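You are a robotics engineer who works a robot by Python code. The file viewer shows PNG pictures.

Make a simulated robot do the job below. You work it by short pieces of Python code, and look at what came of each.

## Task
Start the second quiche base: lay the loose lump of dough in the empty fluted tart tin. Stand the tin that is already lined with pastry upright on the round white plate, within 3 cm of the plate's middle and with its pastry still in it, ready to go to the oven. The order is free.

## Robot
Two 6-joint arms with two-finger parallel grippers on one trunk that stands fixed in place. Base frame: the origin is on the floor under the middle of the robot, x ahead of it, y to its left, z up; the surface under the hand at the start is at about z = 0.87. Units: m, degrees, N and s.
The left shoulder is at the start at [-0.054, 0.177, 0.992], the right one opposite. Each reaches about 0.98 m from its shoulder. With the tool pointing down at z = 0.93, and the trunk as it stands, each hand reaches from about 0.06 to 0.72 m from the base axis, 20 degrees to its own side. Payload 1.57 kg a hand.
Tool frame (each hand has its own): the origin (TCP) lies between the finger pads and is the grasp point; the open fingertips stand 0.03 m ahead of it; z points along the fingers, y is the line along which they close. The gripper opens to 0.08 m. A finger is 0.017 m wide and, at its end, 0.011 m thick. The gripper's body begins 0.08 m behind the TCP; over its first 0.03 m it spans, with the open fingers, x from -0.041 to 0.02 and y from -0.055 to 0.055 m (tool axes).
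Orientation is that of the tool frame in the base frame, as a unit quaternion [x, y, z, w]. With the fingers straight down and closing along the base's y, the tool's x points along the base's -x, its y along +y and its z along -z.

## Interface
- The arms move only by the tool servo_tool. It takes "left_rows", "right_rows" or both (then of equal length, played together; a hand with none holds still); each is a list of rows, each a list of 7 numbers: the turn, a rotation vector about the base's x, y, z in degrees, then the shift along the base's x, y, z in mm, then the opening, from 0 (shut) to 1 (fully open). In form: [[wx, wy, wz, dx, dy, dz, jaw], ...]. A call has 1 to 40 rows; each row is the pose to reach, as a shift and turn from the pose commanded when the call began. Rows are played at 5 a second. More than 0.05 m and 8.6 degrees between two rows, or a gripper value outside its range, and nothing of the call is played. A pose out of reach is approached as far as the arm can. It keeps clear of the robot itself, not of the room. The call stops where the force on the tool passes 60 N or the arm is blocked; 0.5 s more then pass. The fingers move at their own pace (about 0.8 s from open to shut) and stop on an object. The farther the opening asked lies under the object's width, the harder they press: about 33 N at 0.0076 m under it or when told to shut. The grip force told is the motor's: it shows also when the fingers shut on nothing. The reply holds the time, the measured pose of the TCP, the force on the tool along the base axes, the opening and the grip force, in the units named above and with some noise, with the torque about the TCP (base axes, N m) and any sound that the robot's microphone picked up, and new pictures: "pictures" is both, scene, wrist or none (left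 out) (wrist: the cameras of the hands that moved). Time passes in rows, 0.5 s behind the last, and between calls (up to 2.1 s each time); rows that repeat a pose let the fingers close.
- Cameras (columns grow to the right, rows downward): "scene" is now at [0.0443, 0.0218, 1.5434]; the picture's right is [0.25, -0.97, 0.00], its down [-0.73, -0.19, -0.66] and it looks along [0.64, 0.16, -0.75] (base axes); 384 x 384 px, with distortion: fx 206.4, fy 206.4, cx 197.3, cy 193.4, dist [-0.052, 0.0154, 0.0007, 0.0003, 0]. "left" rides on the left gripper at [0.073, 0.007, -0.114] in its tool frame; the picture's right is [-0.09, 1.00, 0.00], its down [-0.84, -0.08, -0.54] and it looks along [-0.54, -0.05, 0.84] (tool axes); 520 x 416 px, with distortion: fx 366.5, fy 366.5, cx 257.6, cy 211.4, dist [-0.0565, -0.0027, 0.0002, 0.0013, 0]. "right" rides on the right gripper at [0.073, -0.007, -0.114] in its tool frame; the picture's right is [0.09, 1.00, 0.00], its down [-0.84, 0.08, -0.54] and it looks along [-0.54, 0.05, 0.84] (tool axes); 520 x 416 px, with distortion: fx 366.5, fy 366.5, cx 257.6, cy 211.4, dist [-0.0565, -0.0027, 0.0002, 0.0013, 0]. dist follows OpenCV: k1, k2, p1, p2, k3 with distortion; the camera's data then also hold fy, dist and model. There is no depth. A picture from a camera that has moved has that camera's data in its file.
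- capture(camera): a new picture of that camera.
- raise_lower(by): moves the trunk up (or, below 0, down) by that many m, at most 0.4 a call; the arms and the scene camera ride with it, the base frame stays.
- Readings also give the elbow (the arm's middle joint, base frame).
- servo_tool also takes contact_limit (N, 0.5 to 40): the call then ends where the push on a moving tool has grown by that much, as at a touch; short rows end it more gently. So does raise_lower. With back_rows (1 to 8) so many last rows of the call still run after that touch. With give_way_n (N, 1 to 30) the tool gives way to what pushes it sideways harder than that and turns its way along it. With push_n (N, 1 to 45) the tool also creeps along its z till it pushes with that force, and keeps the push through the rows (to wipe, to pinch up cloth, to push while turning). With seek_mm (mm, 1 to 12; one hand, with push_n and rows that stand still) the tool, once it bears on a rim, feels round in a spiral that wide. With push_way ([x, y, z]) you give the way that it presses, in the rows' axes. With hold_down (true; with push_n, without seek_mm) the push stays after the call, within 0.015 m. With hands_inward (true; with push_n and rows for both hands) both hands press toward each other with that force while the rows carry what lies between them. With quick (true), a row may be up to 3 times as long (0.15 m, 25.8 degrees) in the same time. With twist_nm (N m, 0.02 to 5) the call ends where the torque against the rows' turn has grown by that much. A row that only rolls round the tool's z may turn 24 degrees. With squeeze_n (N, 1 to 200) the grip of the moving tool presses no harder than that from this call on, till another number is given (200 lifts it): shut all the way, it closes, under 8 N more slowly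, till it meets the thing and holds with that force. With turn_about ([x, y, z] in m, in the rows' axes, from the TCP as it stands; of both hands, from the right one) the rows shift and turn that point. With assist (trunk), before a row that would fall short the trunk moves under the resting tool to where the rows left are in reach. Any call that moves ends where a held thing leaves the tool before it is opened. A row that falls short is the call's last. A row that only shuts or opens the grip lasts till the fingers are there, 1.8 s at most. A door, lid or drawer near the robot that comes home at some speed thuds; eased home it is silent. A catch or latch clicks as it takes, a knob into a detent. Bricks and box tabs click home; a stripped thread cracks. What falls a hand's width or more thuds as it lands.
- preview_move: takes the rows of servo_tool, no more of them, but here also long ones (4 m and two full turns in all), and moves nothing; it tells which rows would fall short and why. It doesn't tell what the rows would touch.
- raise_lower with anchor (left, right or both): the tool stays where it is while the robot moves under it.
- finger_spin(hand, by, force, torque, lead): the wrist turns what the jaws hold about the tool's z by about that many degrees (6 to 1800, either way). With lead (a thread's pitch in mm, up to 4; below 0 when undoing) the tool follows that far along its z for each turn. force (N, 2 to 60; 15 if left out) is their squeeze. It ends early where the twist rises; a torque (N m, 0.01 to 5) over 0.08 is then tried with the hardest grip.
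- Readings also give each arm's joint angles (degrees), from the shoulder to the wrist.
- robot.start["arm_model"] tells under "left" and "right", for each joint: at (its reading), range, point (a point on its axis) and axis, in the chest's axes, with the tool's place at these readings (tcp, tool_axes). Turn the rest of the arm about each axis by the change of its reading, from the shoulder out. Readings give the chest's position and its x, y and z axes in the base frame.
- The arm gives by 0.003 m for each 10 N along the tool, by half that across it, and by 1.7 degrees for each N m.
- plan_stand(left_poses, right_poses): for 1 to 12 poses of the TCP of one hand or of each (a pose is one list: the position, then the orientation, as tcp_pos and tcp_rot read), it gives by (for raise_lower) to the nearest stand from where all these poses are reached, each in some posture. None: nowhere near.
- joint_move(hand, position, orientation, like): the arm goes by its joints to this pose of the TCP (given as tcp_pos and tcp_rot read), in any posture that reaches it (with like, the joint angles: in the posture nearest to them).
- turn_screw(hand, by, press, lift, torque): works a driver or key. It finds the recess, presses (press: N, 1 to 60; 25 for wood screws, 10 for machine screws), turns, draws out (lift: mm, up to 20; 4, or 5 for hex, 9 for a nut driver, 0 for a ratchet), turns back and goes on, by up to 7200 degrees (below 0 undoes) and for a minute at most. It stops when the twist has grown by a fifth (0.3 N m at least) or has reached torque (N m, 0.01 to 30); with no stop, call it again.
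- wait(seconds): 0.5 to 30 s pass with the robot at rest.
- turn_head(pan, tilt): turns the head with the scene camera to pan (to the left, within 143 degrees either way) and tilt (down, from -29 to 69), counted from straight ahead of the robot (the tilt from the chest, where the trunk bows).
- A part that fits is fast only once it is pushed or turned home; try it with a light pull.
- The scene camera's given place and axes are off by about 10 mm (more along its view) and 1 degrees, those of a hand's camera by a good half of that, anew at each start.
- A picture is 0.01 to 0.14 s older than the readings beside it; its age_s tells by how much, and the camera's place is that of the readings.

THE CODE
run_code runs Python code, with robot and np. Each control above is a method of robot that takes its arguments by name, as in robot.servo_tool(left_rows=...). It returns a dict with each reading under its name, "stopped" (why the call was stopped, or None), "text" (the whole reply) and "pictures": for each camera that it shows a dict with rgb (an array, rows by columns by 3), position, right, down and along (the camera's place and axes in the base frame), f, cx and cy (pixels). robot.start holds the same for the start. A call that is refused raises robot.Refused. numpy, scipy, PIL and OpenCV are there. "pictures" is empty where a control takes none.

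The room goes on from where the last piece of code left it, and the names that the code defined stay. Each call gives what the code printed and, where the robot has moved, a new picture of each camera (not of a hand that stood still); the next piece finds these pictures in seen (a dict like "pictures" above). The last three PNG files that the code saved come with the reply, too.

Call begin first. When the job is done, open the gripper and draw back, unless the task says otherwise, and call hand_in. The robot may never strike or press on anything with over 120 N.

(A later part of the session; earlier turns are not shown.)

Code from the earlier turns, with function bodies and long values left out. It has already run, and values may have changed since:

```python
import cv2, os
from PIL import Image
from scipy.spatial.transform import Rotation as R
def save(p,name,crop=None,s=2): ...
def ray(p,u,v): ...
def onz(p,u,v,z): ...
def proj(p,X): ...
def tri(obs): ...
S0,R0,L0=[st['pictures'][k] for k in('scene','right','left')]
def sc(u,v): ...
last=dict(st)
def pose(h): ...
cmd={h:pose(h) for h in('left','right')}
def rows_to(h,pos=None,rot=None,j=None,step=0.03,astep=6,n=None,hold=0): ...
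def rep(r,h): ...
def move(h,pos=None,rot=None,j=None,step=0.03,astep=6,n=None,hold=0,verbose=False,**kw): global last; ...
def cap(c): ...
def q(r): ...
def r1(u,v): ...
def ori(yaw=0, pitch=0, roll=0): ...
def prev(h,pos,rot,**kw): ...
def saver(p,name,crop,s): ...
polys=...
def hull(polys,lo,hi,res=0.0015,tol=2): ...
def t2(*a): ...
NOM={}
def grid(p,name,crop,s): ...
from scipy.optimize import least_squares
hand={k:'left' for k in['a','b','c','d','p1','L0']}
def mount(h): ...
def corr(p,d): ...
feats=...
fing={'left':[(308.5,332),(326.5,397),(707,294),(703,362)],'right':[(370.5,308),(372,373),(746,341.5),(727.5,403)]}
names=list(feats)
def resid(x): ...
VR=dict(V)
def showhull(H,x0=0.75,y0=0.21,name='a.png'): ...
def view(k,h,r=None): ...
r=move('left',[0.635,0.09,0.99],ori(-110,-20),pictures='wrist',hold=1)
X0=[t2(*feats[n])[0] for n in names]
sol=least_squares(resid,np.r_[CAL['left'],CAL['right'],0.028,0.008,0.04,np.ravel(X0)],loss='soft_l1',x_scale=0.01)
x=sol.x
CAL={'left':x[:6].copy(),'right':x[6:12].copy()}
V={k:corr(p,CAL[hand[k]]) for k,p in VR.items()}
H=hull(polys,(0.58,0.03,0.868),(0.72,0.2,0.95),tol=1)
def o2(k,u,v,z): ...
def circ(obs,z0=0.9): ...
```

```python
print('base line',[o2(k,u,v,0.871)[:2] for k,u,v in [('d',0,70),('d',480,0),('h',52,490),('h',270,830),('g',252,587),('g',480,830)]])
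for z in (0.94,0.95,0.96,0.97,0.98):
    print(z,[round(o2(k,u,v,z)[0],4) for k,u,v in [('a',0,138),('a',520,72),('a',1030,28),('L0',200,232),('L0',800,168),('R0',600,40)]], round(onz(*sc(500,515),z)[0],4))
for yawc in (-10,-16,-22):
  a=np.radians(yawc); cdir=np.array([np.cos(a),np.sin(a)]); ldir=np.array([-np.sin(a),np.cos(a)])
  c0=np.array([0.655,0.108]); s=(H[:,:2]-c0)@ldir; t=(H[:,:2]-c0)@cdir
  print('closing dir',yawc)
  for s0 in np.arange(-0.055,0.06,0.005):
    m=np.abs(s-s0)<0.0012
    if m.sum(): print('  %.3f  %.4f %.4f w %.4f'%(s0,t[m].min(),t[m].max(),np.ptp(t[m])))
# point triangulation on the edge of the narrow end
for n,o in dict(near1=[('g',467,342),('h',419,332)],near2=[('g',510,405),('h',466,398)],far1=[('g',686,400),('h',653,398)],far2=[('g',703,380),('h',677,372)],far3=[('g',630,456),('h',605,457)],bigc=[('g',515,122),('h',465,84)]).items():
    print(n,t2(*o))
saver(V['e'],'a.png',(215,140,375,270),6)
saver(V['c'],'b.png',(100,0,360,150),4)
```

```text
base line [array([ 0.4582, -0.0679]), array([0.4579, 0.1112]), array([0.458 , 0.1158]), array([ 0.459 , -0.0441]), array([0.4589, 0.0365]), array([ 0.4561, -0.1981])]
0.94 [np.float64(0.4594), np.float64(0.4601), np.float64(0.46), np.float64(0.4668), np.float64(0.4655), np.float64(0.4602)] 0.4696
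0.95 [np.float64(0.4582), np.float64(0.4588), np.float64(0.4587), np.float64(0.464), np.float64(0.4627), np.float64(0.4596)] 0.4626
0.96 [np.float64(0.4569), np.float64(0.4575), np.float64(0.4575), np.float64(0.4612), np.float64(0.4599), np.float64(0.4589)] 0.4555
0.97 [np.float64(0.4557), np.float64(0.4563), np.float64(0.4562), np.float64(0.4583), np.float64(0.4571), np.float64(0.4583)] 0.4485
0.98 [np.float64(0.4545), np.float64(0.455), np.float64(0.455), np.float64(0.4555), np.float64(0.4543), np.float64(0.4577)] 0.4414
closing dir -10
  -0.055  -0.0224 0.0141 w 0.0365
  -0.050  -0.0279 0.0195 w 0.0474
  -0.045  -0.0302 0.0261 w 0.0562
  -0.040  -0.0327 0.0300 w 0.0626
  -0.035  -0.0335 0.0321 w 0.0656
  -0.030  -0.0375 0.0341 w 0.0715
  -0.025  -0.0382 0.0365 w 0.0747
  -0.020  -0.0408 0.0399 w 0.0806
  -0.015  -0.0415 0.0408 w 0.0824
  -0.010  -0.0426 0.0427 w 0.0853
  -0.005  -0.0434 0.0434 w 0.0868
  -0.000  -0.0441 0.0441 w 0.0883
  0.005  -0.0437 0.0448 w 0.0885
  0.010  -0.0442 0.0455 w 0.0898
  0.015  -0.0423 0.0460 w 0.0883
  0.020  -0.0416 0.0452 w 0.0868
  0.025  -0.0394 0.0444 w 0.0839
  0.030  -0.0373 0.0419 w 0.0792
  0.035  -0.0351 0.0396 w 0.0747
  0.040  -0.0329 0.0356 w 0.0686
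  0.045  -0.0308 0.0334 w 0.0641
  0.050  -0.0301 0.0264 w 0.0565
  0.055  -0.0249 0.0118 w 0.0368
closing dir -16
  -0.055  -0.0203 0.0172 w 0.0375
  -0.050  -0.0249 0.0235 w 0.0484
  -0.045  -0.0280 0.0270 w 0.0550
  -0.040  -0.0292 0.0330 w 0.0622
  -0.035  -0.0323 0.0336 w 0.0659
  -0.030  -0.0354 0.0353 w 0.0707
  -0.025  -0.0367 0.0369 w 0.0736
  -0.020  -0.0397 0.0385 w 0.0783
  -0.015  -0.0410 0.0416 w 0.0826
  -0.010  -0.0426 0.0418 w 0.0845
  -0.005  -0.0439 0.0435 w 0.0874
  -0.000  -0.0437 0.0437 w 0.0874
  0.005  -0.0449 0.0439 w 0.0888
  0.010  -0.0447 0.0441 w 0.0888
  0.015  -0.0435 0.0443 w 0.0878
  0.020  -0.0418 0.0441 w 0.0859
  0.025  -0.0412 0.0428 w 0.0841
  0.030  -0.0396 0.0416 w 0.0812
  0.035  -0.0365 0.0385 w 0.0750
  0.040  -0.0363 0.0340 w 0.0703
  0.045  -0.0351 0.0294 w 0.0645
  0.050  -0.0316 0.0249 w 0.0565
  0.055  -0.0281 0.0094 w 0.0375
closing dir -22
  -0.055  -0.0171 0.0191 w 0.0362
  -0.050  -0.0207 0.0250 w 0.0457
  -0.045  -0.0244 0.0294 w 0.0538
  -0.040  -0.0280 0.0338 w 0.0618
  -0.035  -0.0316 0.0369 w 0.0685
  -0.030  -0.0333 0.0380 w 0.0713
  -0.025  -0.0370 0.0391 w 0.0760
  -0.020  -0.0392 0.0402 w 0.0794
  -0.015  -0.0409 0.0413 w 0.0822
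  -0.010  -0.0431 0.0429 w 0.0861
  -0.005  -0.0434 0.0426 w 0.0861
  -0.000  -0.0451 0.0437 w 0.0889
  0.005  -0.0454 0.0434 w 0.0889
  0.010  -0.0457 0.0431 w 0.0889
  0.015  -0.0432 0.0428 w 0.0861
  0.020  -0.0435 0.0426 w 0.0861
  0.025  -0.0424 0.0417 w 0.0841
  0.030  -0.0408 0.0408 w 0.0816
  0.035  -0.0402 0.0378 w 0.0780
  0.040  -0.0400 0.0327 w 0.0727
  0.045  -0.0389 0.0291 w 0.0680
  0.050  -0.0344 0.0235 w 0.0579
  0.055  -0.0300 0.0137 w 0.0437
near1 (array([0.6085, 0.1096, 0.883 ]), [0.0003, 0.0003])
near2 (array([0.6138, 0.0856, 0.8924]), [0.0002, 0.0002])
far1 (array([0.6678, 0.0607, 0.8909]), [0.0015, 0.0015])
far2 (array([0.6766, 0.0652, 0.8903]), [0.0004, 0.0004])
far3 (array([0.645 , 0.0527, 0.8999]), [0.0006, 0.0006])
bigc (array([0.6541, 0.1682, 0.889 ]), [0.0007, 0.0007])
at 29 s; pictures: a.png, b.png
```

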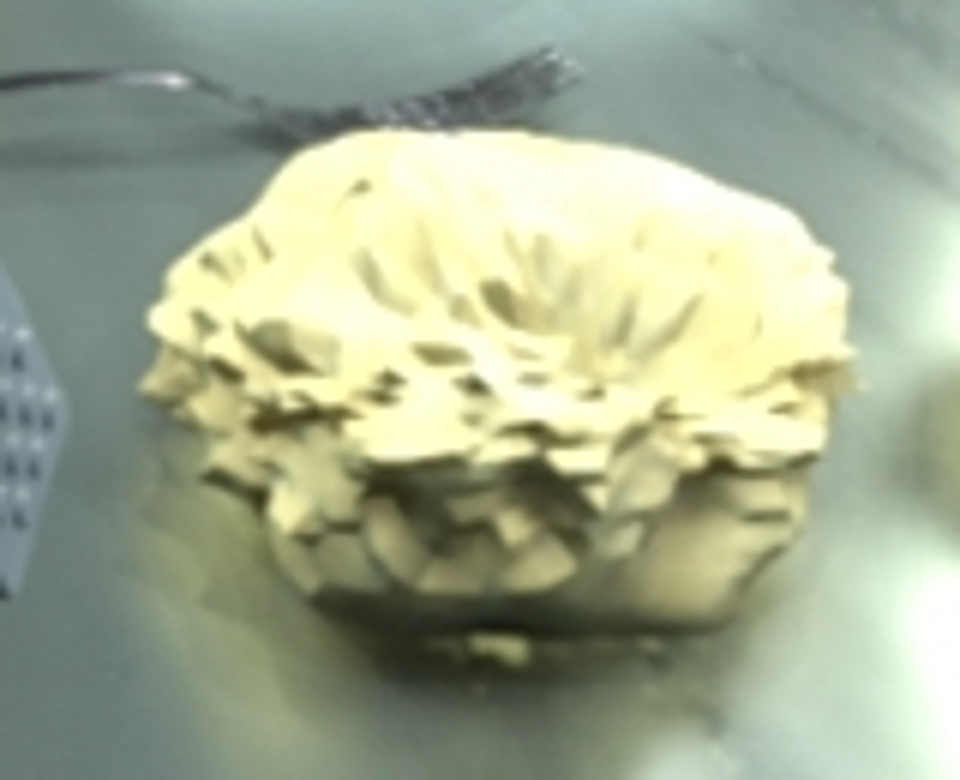

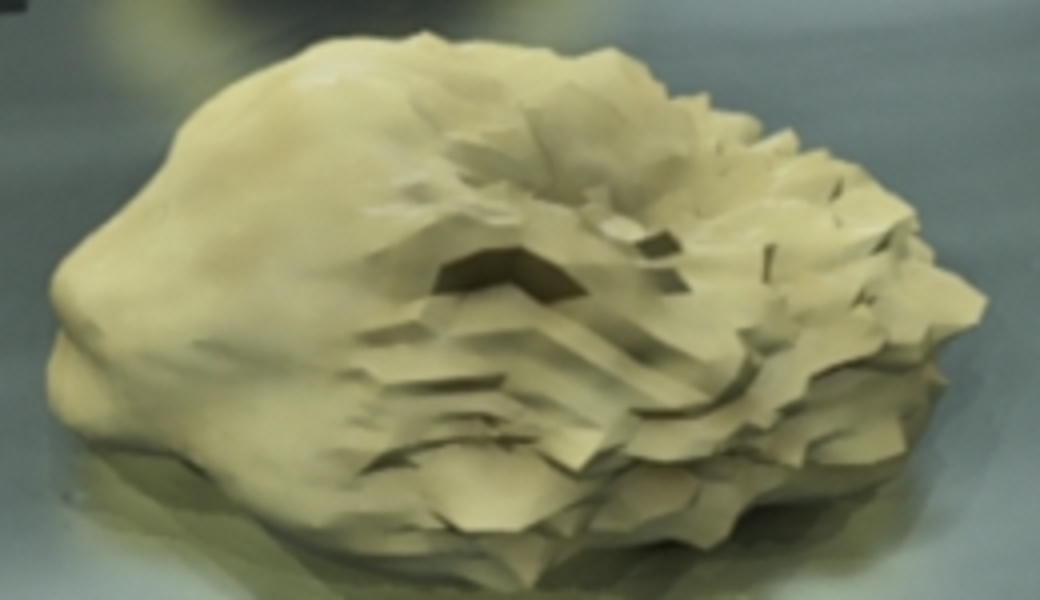

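```python
a=np.radians(-18); cdir=np.array([np.cos(a),np.sin(a),0]); ldir=np.array([-np.sin(a),np.cos(a),0]); c0=np.array([0.655,0.108,0])
def lp(s,t,z): return c0+s*ldir+t*cdir+[0,0,z]
G=ori(-108,0)
move('left',lp(-0.042,0,0.99),G)
move('right',[0.60,-0.10,1.05],ori(65,30))
r=move('right',[0.61,-0.07,0.935],ori(68,42),pictures='wrist',hold=1)
r=move('left',lp(-0.042,0,0.945),G,step=0.015,pictures='wrist',hold=1)
save(view('i','left',r),'a.png')
saver(view('j','right'),'b.png',(0,0,520,416),2)
```

```text
left t 30.4 stop None pos [0.6416, 0.0689, 0.9905] rot [0.808, 0.589, 0.001, 0.001] F [0.2, 0.1, -0.5] T [0.02, 0.01, 0.0] w 0.0796 g 0.1
right t 33.2 stop None pos [0.5991, -0.1006, 1.0504] rot [-0.519, 0.814, 0.139, 0.219] F [-0.4, -0.4, 0.1] T [0.0, -0.01, 0.0] w 0.08 g 0.1
right t 34.6 stop None pos [0.6102, -0.0696, 0.9365] rot [-0.522, 0.775, 0.199, 0.297] F [-0.6, -0.6, 0.3] T [-0.01, -0.02, 0.03] w 0.08 g 0.1
left t 35.8 stop None pos [0.6422, 0.0688, 0.9441] rot [0.808, 0.589, 0.001, 0.001] F [-0.3, 0.5, -0.2] T [-0.01, 0.02, -0.01] w 0.0796 g 0.1
at 36 s; pictures: scene, right, left, a.png, b.png
```

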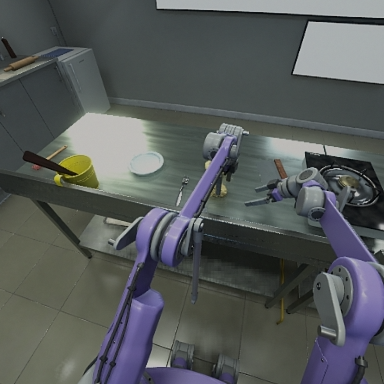

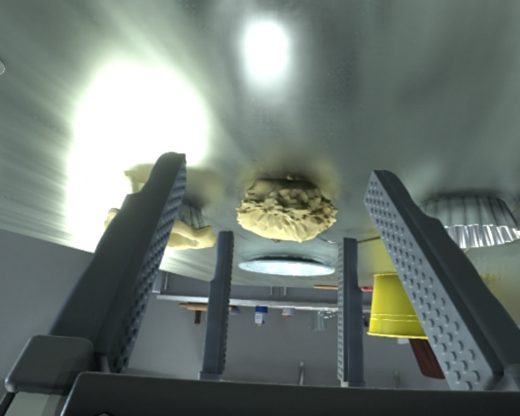

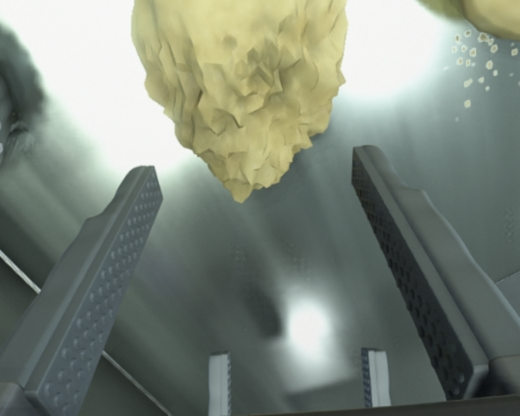

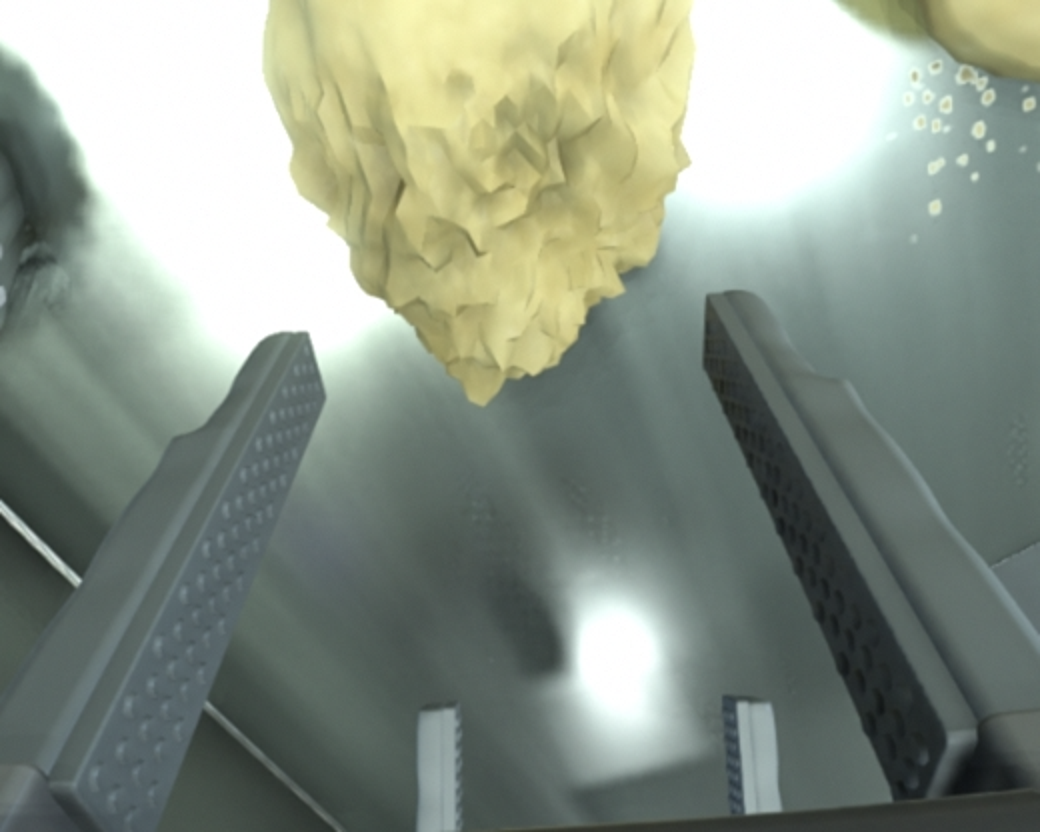

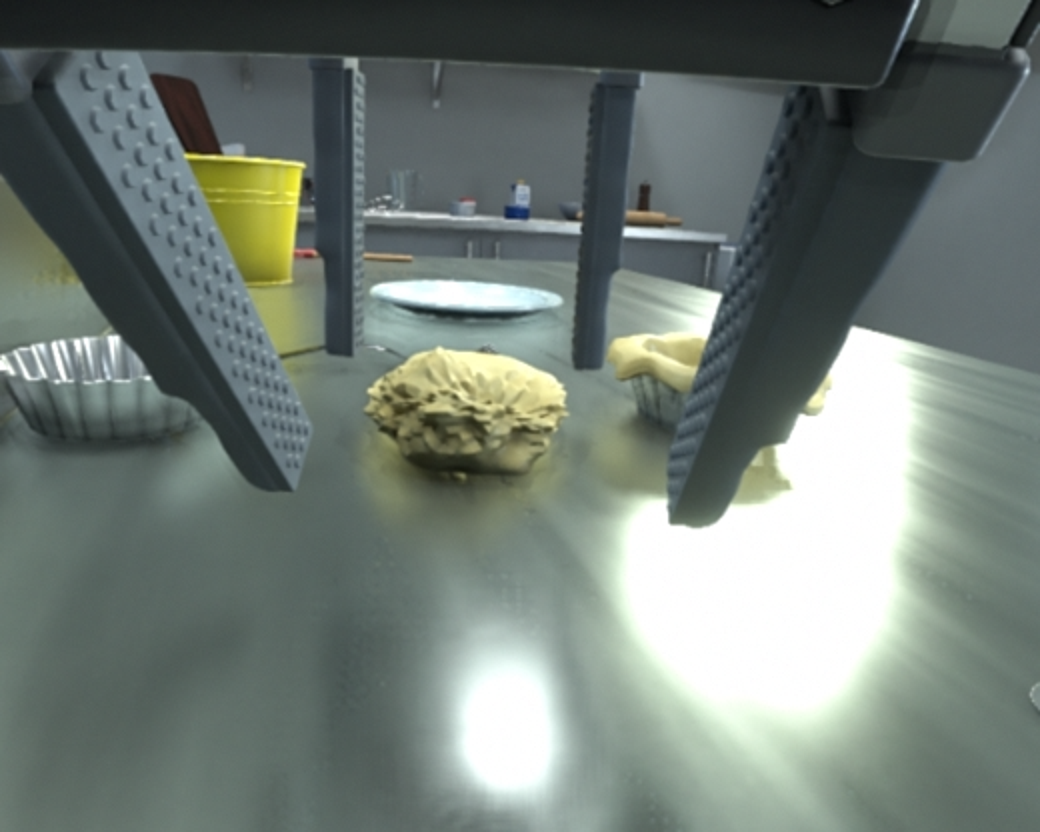

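```python
out=[(264,60),(290,170),(298,192),(330,220),(352,270),(365,291),(400,313),(450,370),(483,407),(555,367),(590,308),(624,292),(650,262),(664,200),(690,163),(685,110),(694,45)]
for u,v in out:
    P=o2('i',u,v,0.891)-c0; print(u,v,'s %.4f t %.4f'%(P@ldir,P@cdir))
r=move('left',lp(-0.042,0,0.910),G,step=0.005,pictures='wrist',hold=1,contact_limit=4)
save(view('k','left',r),'a.png')
saver(view('l','right'),'b.png',(170,130,400,300),4.5)
```

```text
264 60 s 0.0173 t -0.0424
290 170 s -0.0045 t -0.0426
298 192 s -0.0093 t -0.0420
330 220 s -0.0161 t -0.0365
352 270 s -0.0280 t -0.0341
365 291 s -0.0333 t -0.0322
400 313 s -0.0397 t -0.0251
450 370 s -0.0560 t -0.0155
483 407 s -0.0675 t -0.0087
555 367 s -0.0578 t 0.0103
590 308 s -0.0429 t 0.0195
624 292 s -0.0396 t 0.0276
650 262 s -0.0329 t 0.0336
664 200 s -0.0190 t 0.0366
690 163 s -0.0115 t 0.0421
685 110 s -0.0007 t 0.0408
694 45 s 0.0114 t 0.0424
left t 37.6 stop None pos [0.643, 0.0682, 0.909] rot [0.808, 0.589, 0.001, 0.001] F [0.6, -0.4, -0.5] T [-0.01, -0.01, -0.03] w 0.0796 g 0.0
at 38 s; pictures: scene, left, a.png, b.png
```

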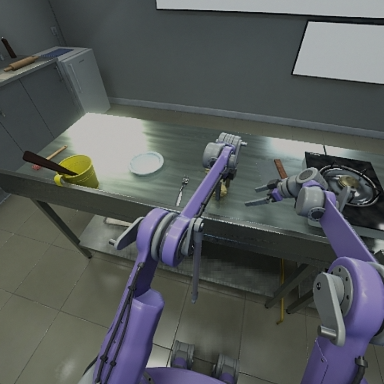

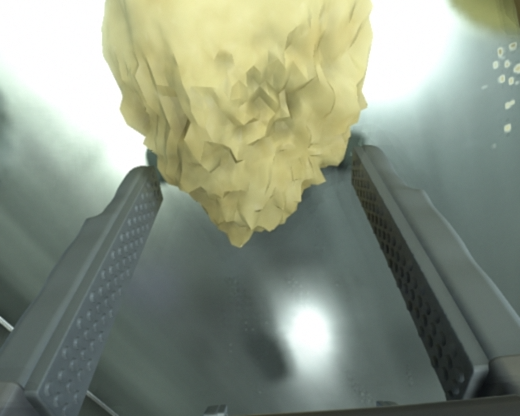

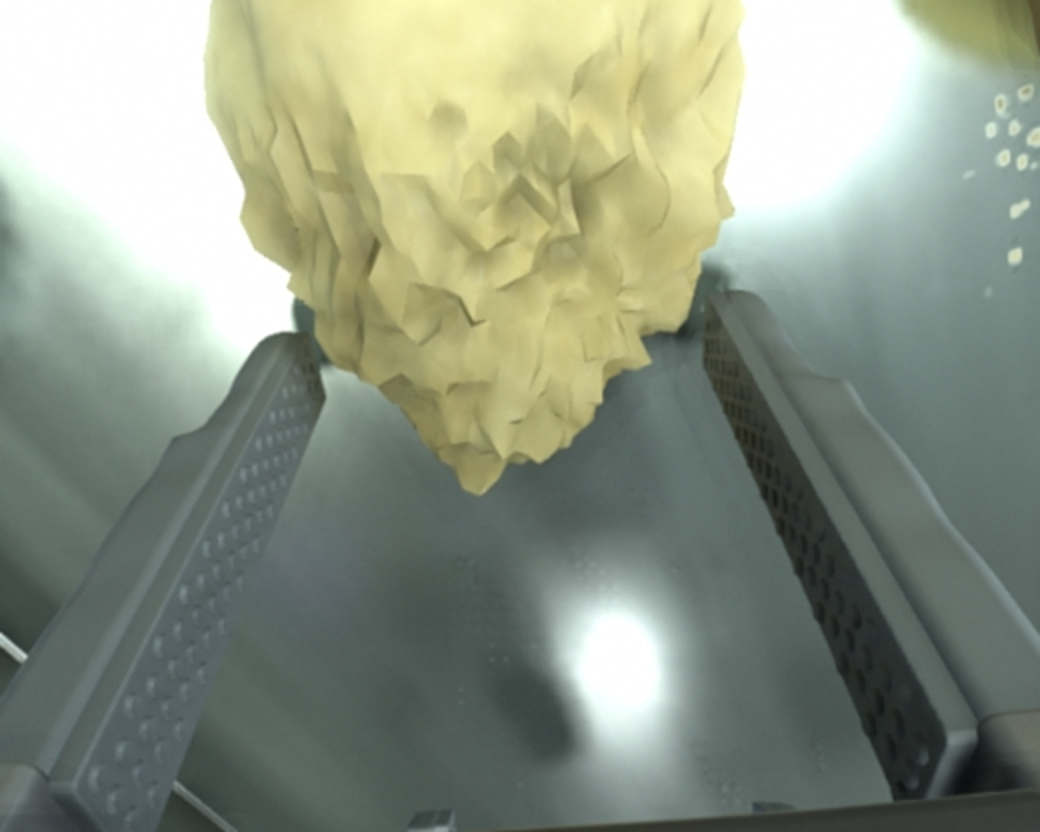

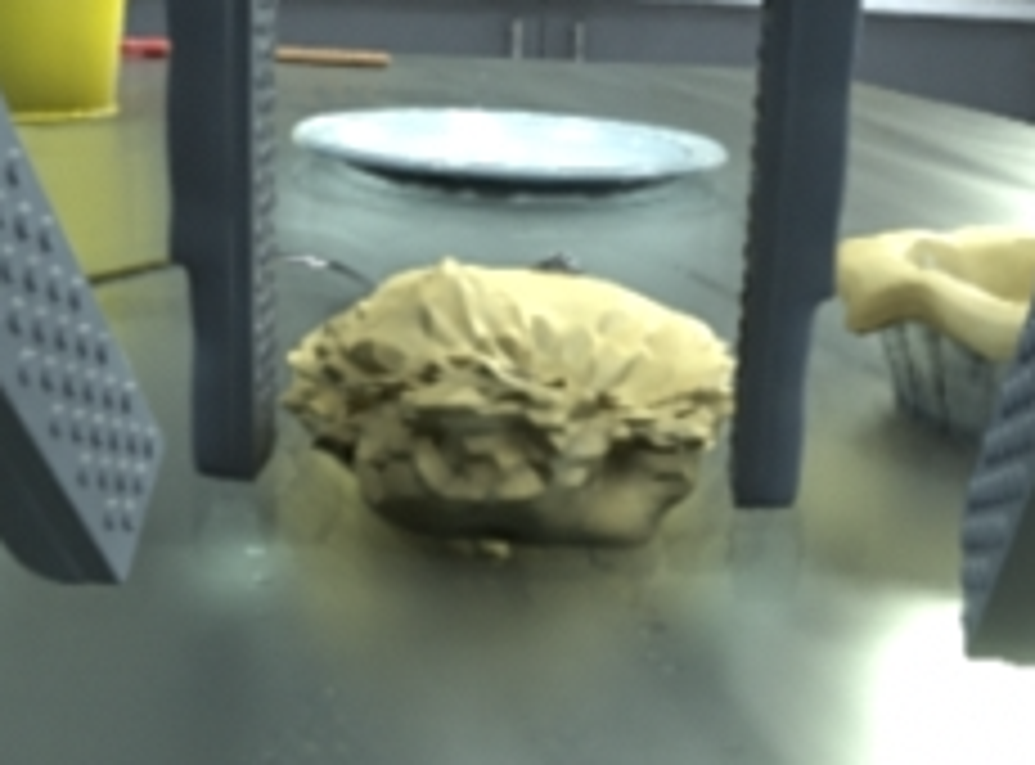

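```python
r=move('left',lp(-0.028,-0.0005,0.909),G,step=0.003,pictures='wrist',hold=1,contact_limit=3)
save(view('k','left',r),'a.png')
saver(view('l','right'),'b.png',(170,130,400,300),4.5)
```

```text
left t 39.0 stop None pos [0.6462, 0.0815, 0.9089] rot [0.808, 0.589, 0.001, 0.001] F [0.8, 1.0, -0.9] T [0.0, -0.05, -0.01] w 0.0796 g 0.0
at 39 s; pictures: scene, left, a.png, b.png
```

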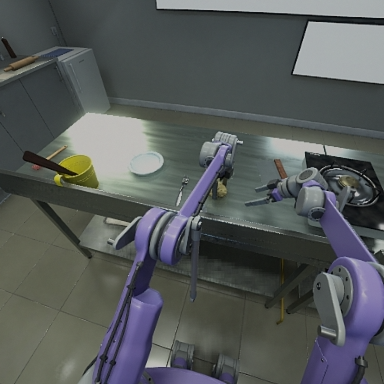

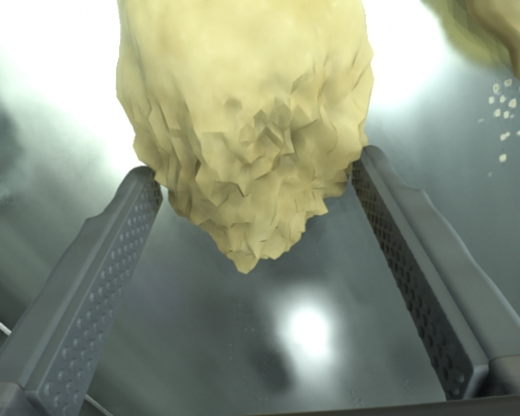

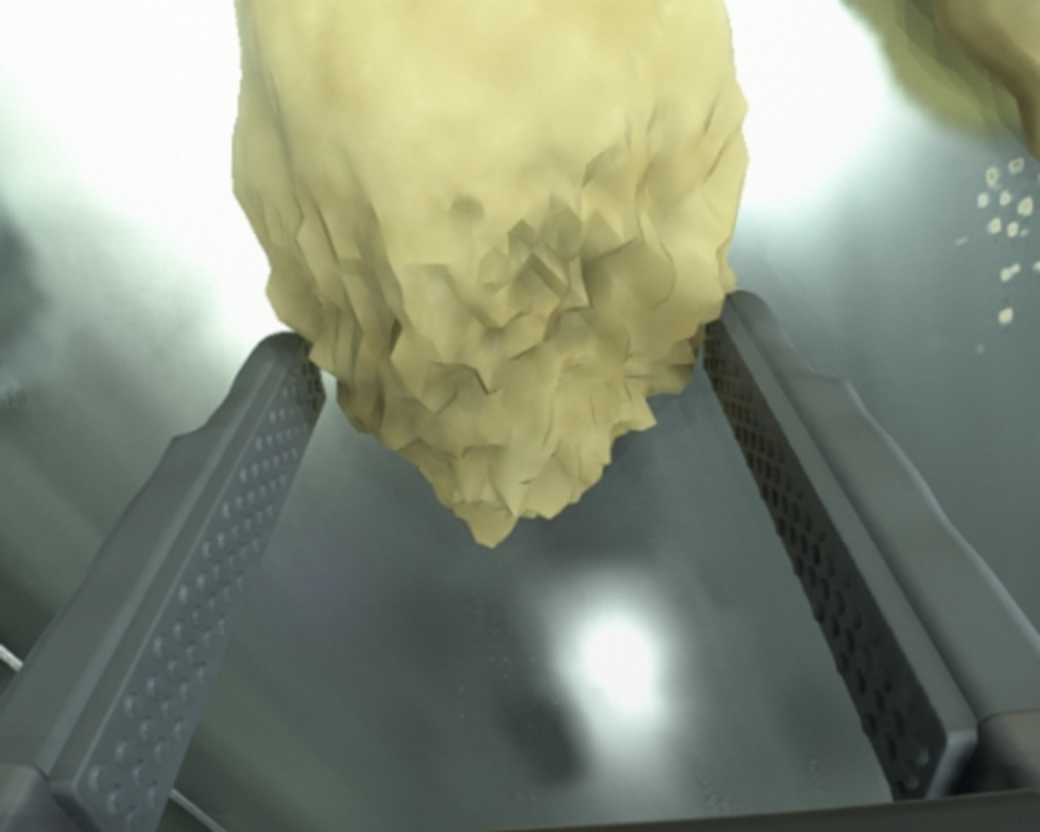

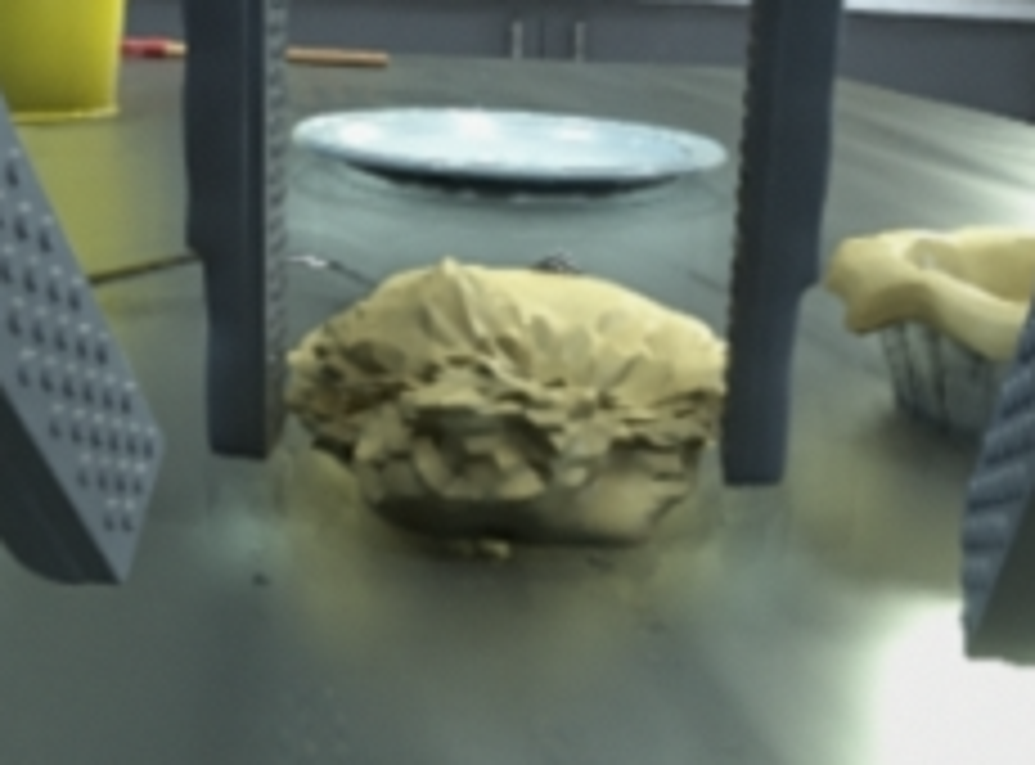

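```python
r0=robot.wait(seconds=1); print(r0['left_contact_force'],r0['left_wrist_torque'])
r=move('left',j=0.0,n=1,hold=6,squeeze_n=20,pictures='wrist')
save(view('k2','left',r),'a.png')
saver(view('l2','right'),'b.png',(170,130,400,300),4.5)
```

```text
[0.2, 0.3, -0.2] [0.04, 0.02, -0.03]
left t 44.6 stop None pos [0.6465, 0.0816, 0.911] rot [0.809, 0.588, 0.002, 0.002] F [1.2, -0.6, 4.7] T [-0.07, -0.02, 0.05] w 0.0097 g 18.2
at 45 s; pictures: scene, left, a.png, b.png
```

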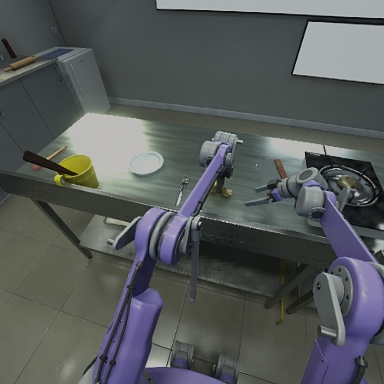

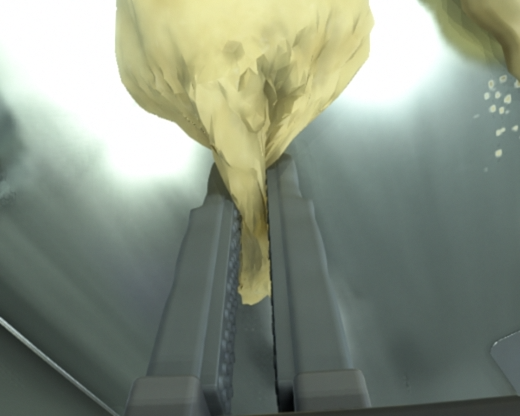

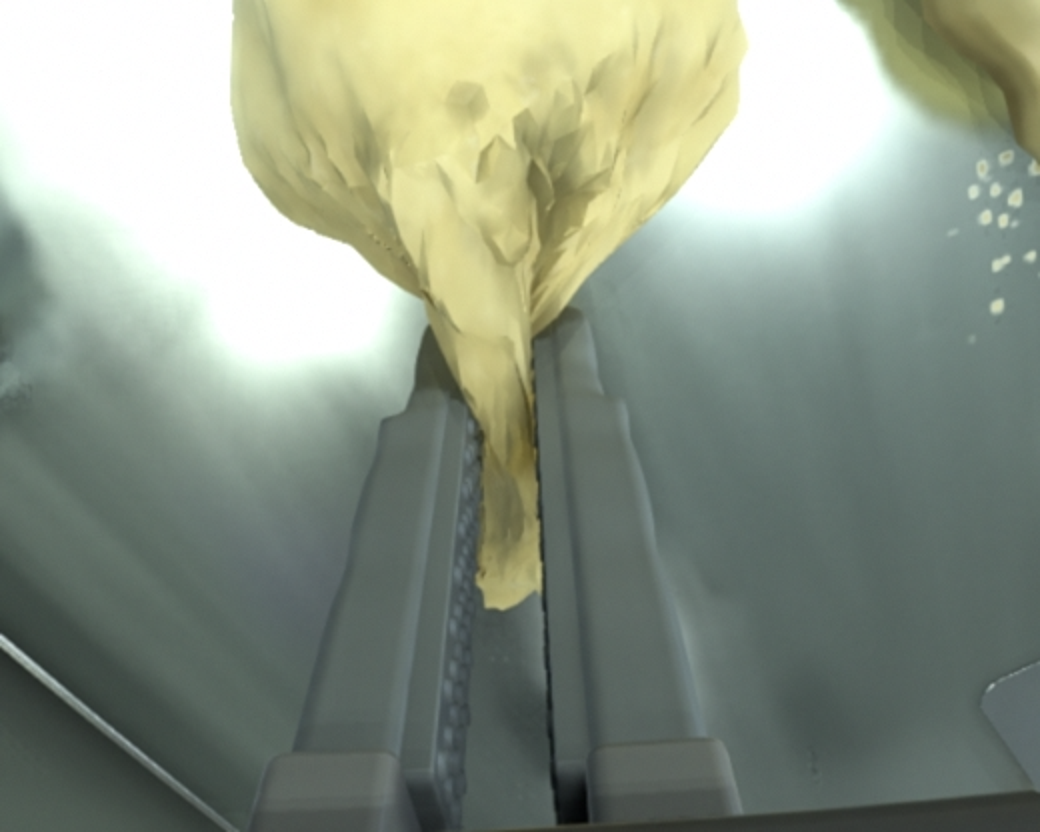

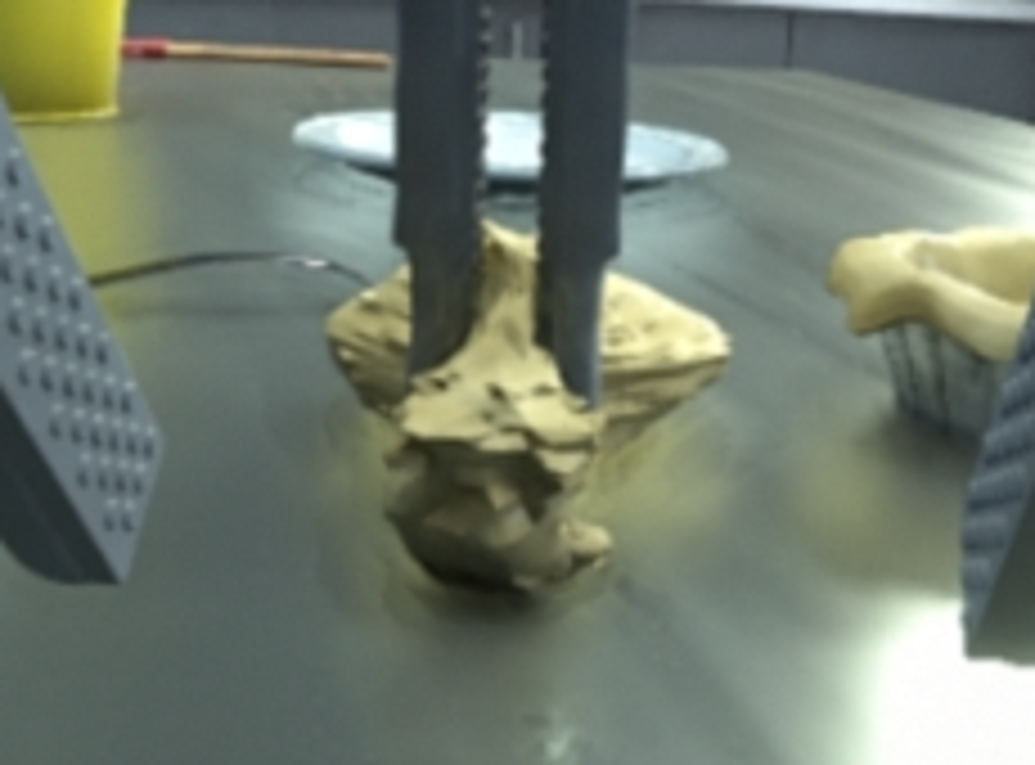

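```python
r=move('left',j=1.0,n=1,hold=8,pictures='wrist')
save(view('k3','left',r),'a.png')
saver(view('l3','right'),'b.png',(170,130,400,300),4.5)
```

```text
left t 48.4 stop None pos [0.646, 0.0799, 0.9126] rot [0.809, 0.588, 0.002, 0.004] F [-0.2, -0.9, -0.2] T [-0.01, -0.02, -0.01] w 0.0799 g 0.0
at 48 s; pictures: scene, left, a.png, b.png
```

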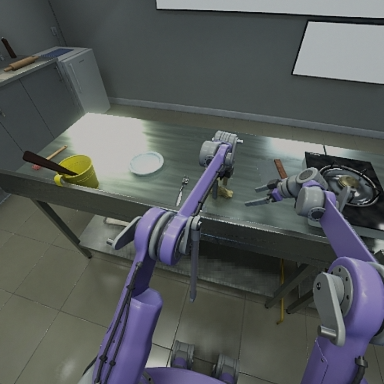

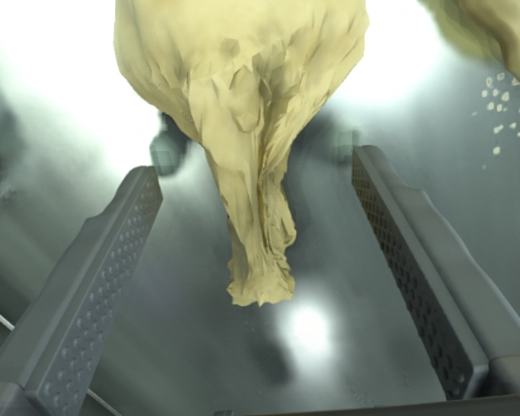

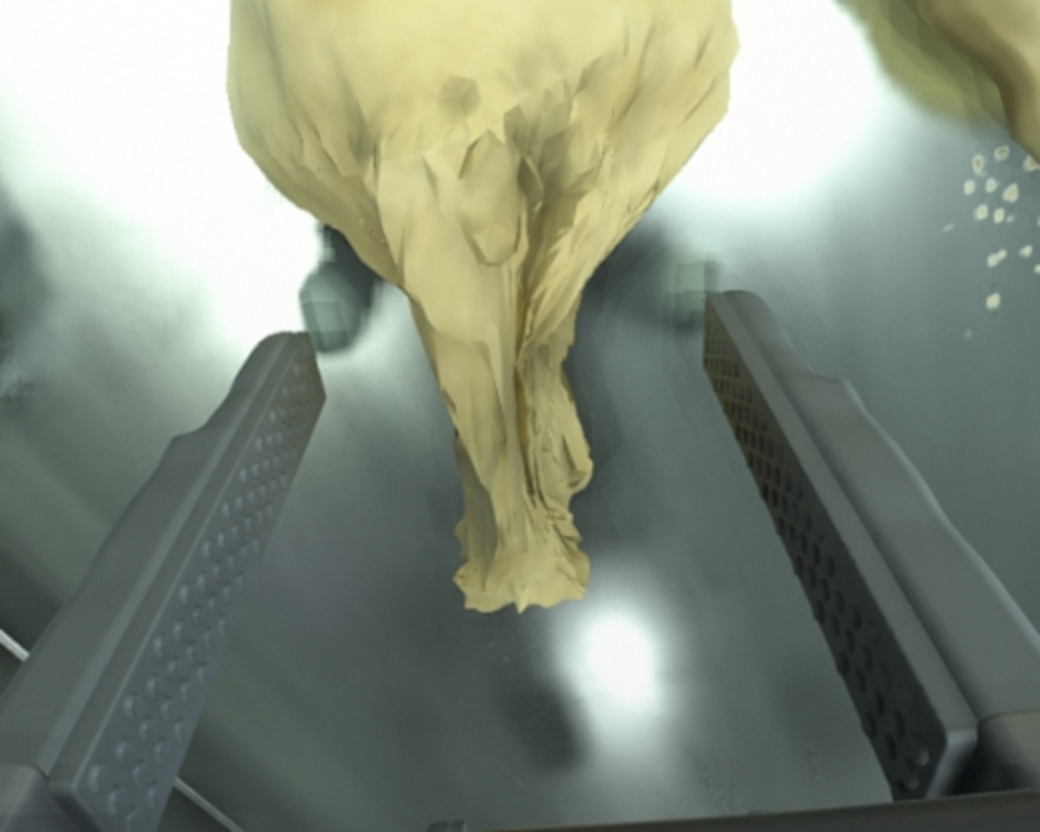

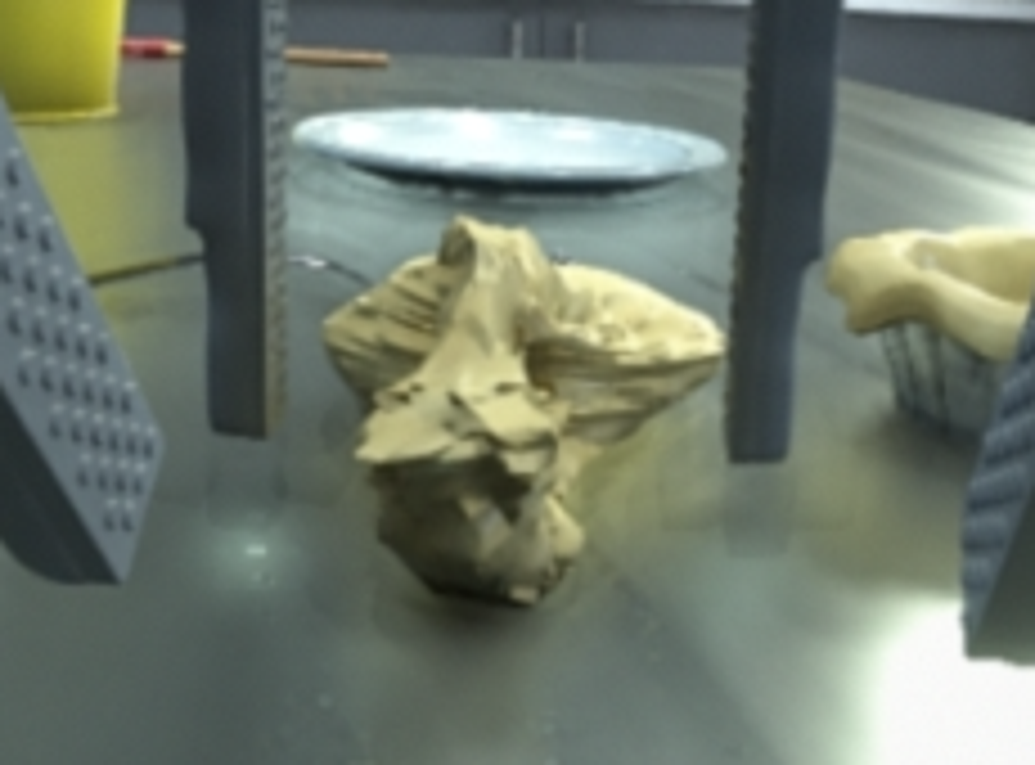

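```python
cmd['left']=pose('left')
r=move('left',lp(-0.028,0,0.99),G,step=0.02,hold=1)
r=move('left',[0.635,0.09,0.99],ori(-110,-20),pictures='wrist',hold=1)
save(view('m1','left',r),'a.png')
r=move('left',[0.635,0.03,0.99],ori(-110,-10),pictures='wrist',hold=1)
save(view('m2','left',r),'b.png')
```

```text
left t 49.7 stop None pos [0.6456, 0.0835, 0.987] rot [0.809, 0.588, 0.0, -0.001] F [-0.4, 0.6, 0.7] T [0.0, -0.01, 0.01] w 0.0799 g 0.0
left t 50.8 stop None pos [0.6347, 0.0917, 0.9855] rot [0.806, 0.565, 0.142, -0.102] F [-0.2, 0.0, -0.5] T [0.04, -0.02, 0.02] w 0.0799 g 0.0
left t 51.6 stop None pos [0.6355, 0.0309, 0.9872] rot [0.816, 0.571, 0.069, -0.056] F [0.2, 0.5, -1.0] T [-0.02, -0.02, -0.03] w 0.0799 g 0.0
at 52 s; pictures: scene, left, a.png, b.png
```

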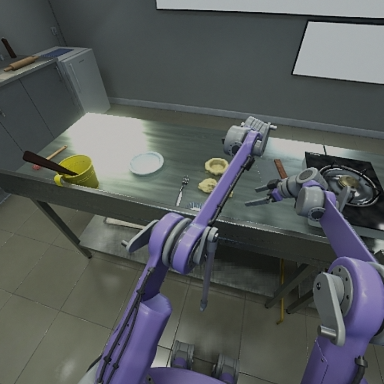

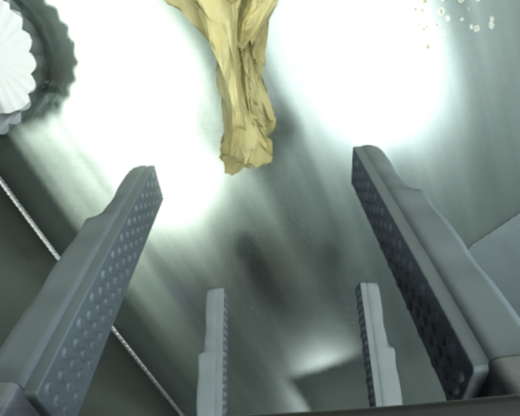

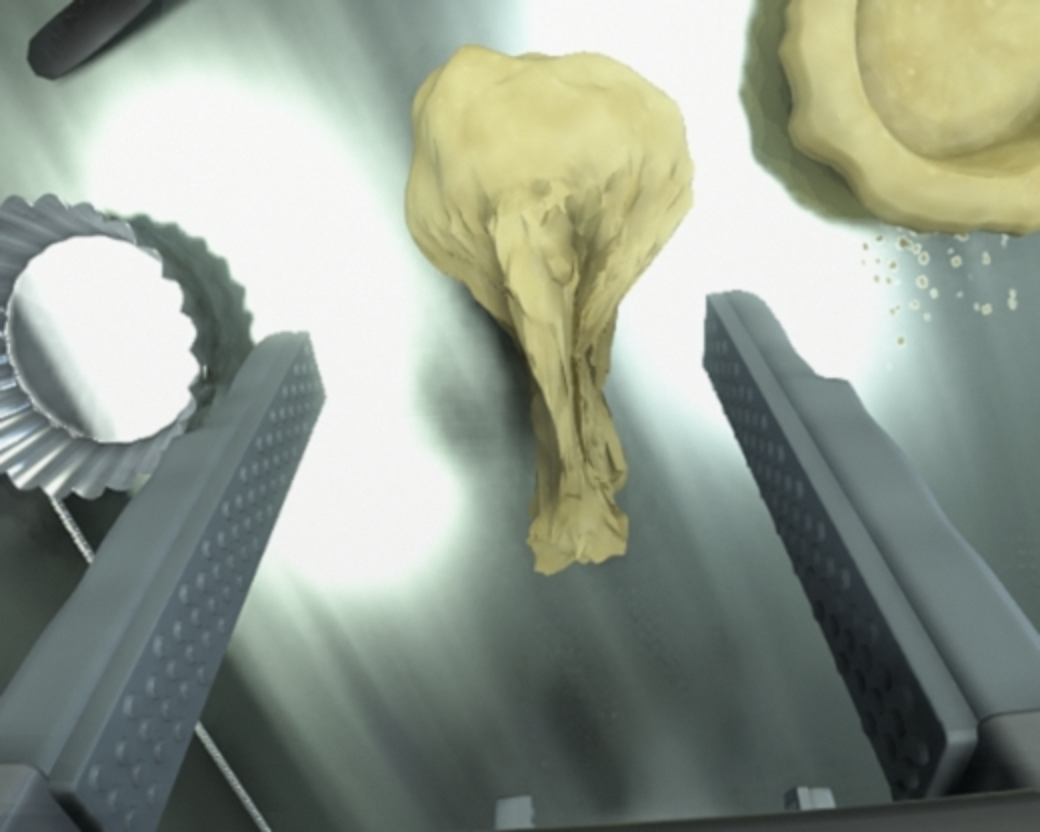

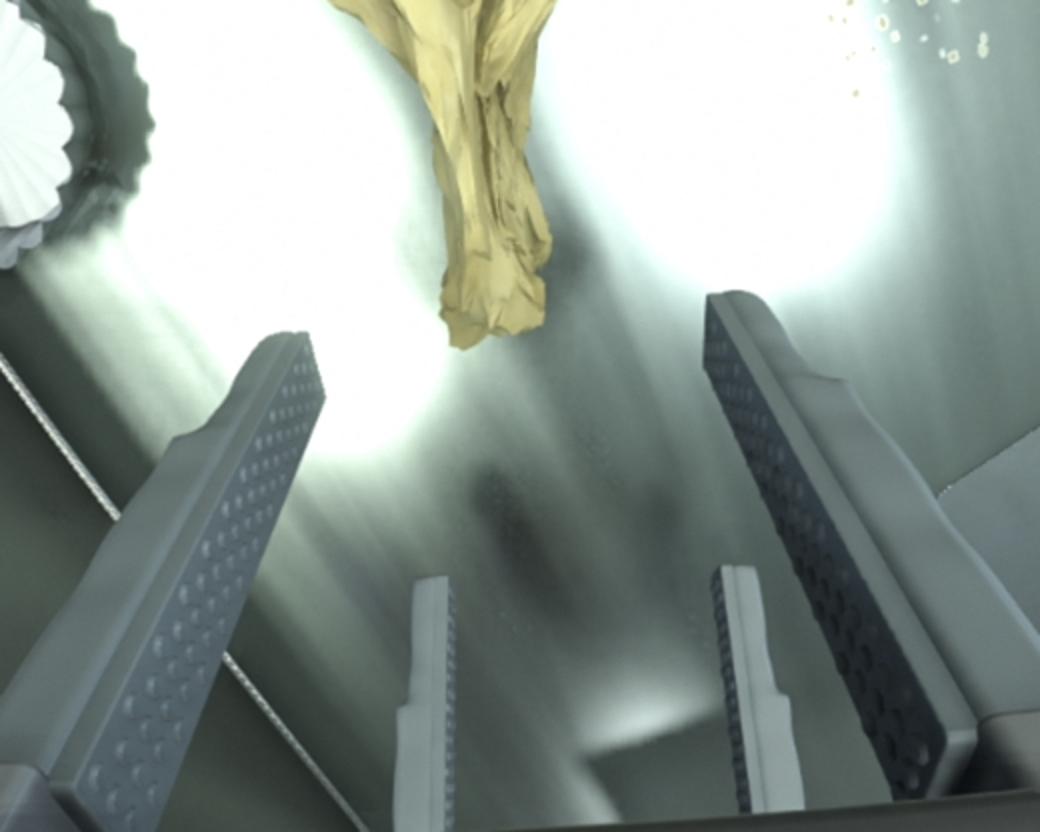

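```python
def sync(h):
    r=robot.wait(seconds=0.6); last.update(r); cmd[h]=pose(h); rep(r,h)
sync('left')
def st_(P): P=P-c0; return 's %.4f t %.4f z %.4f'%(P@ldir,P@cdir,P[2])
for n,o in dict(e1=[('m1',548,574),('m2',463,350),('k3',470,608)],e2=[('m1',625,553),('m2',543,323),('k3',584,597)],bump=[('m1',626,478),('m2',551,245),('k3',592,470)]).items():
    P,e=t2(*o); print(n,P,e,st_(P))
for u,v in [(465,45),(530,56),(595,53),(660,85),(693,185),(620,305),(606,385),(530,385),(515,335),(407,215),(415,100)]:
    P=o2('m1',u,v,0.888); print(u,v,P,st_(P))
for nm,ps in (('right',[[*lp(-0.115,0,0.903)]+q(ori(72,15)),[*lp(-0.04,0,0.903)]+q(ori(72,15))]),('left',[[*lp(0.085,0,0.903)]+q(ori(-108,15))])):
    print(robot.plan_stand(**{nm+'_poses':[[float(a) for a in p] for p in ps]})['text'])
prev('right',lp(-0.04,0,0.903),ori(72,15))
```

```text
left t 52.2 stop None pos [0.6357, 0.031, 0.987] rot [0.816, 0.571, 0.069, -0.054] F [0.4, 0.6, -0.8] T [-0.02, -0.01, -0.02] w 0.0799 g 0.1
e1 [0.6131 0.0275 0.8958] [0.0009, 0.0009, 0.0018] s -0.0895 t -0.0149 z 0.8958
e2 [0.6393 0.026  0.9012] [0.0003, 0.0002, 0.0001] s -0.0829 t 0.0104 z 0.9012
bump [0.6489 0.0403 0.8763] [0.0013, 0.0008, 0.0005] s -0.0663 t 0.0152 z 0.8763
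465 45 [0.6578 0.1786 0.888 ] s 0.0680 t -0.0191 z 0.8880
530 56 [0.673 0.168 0.888] s 0.0626 t -0.0014 z 0.8880
595 53 [0.6898 0.1609 0.888 ] s 0.0610 t 0.0168 z 0.8880
660 85 [0.7029 0.1453 0.888 ] s 0.0503 t 0.0340 z 0.8880
693 185 [0.7007 0.1162 0.888 ] s 0.0219 t 0.0410 z 0.8880
620 305 [0.668  0.0935 0.888 ] s -0.0098 t 0.0168 z 0.8880
606 385 [0.6545 0.073  0.888 ] s -0.0334 t 0.0103 z 0.8880
530 385 [0.6334 0.0828 0.888 ] s -0.0307 t -0.0127 z 0.8880
515 335 [0.6358 0.0986 0.888 ] s -0.0149 t -0.0154 z 0.8880
407 215 [0.622 0.144 0.888] s 0.0240 t -0.0425 z 0.8880
415 100 [0.6385 0.1716 0.888 ] s 0.0554 t -0.0353 z 0.8880
by: None
by: None
right hand would fall short: row 3, 4, 5 (row 3: the arm would meet the other arm; short by 0.004 m and 1.0 degrees; no clear posture reaches the last pose from here; it does with the tool turned by [29.0, -9.0, 0.0] degrees about the base axes; with assist the robot looks for a place from which the rows are in reach)
at 52 s; pictures: scene
```

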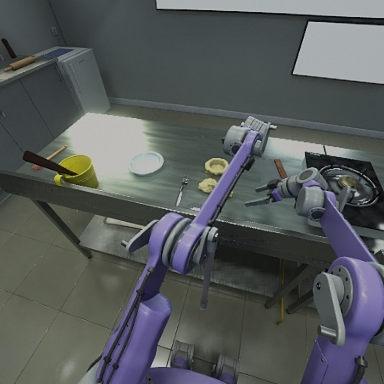

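```python
GL=ori(-108,12); GR=ori(72,22)
def tcp_for_tip(tip,rot): return np.array(tip)-rot.apply([0,0,0.03])
pl=tcp_for_tip(lp(0.082,-0.002,0.876),GL); print(pl)
r=move('left',pl+[0,0,0.07],GL,j=0.3,hold=1,pictures='wrist')
save(view('n1','left',r),'a.png')
prev('left',pl,GL)
pr0=tcp_for_tip(lp(-0.108,-0.002,0.877),GR); pr1=tcp_for_tip(lp(-0.04,-0.002,0.877),GR)
prev('right',pr0,GR); prev('right',pr1,GR)
```

```text
[0.6804 0.1925 0.9053]
!! deviates [-0.019  -0.0619  0.0041]
left t 54.3 stop None pos [0.6614, 0.1306, 0.9794] rot [0.812, 0.583, -0.025, 0.018] F [-0.3, 0.0, 0.5] T [0.01, 0.02, 0.02] w 0.026 g 0.1
clock: 54.3
left_tcp_pos: [0.6614, 0.1306, 0.9794]
left_tcp_rot: [0.812, 0.583, -0.025, 0.018]
left_contact_force: [-0.3, 0.0, 0.5]
left_wrist_torque: [0.01, 0.02, 0.02]
left_grip_width: 0.026
left_grasp_force: 0.1
left_joint angles: [-2.8, 61.2, 0.0, 63.7, 3.1, 82.8, -106.3]
left_elbow: [0.2674, 0.1626, 1.1141]
left hand out of reach, approached as far as the arm can: row 4 (row 4: the arm is stretched; short by 0.01 m and 1.0 degrees)
right_tcp_pos: [0.6105, -0.0699, 0.9364]
right_tcp_rot: [-0.522, 0.775, 0.199, 0.296]
right_contact_force: [0.9, -0.1, 0.1]
right_wrist_torque: [0.01, 0.02, -0.03]
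right_grip_width: 0.08
right_grasp_force: 0.1
right_joint angles: [2.8, 33.0, 0.0, 107.4, 42.0, 71.1, -80.9]
right_elbow: [0.1678, -0.1836, 1.2496]
left joints allow a turn about the tool's z of: [60.0, -270.0]
trunk travel left (down, up): [-0.275, 0.053]
chest position: [-0.0829, -0.0006, 0.9966]
chest axes: [[0.9899, 0.0, -0.1418], [0.0, 1.0, 0.0001], [0.1418, -0.0001, 0.9899]]
head pan, tilt: [14.3, 48.7]
left hand would fall short: row 3, 4 (row 3: the arm is stretched; short by 0.025 m and 2.0 degrees; the last pose is in reach with the trunk moved by 0.05 m; with assist the robot looks for a place from which the rows are in reach)
every row is in reach
every row is in reach
at 54 s; pictures: scene, left, a.png
```

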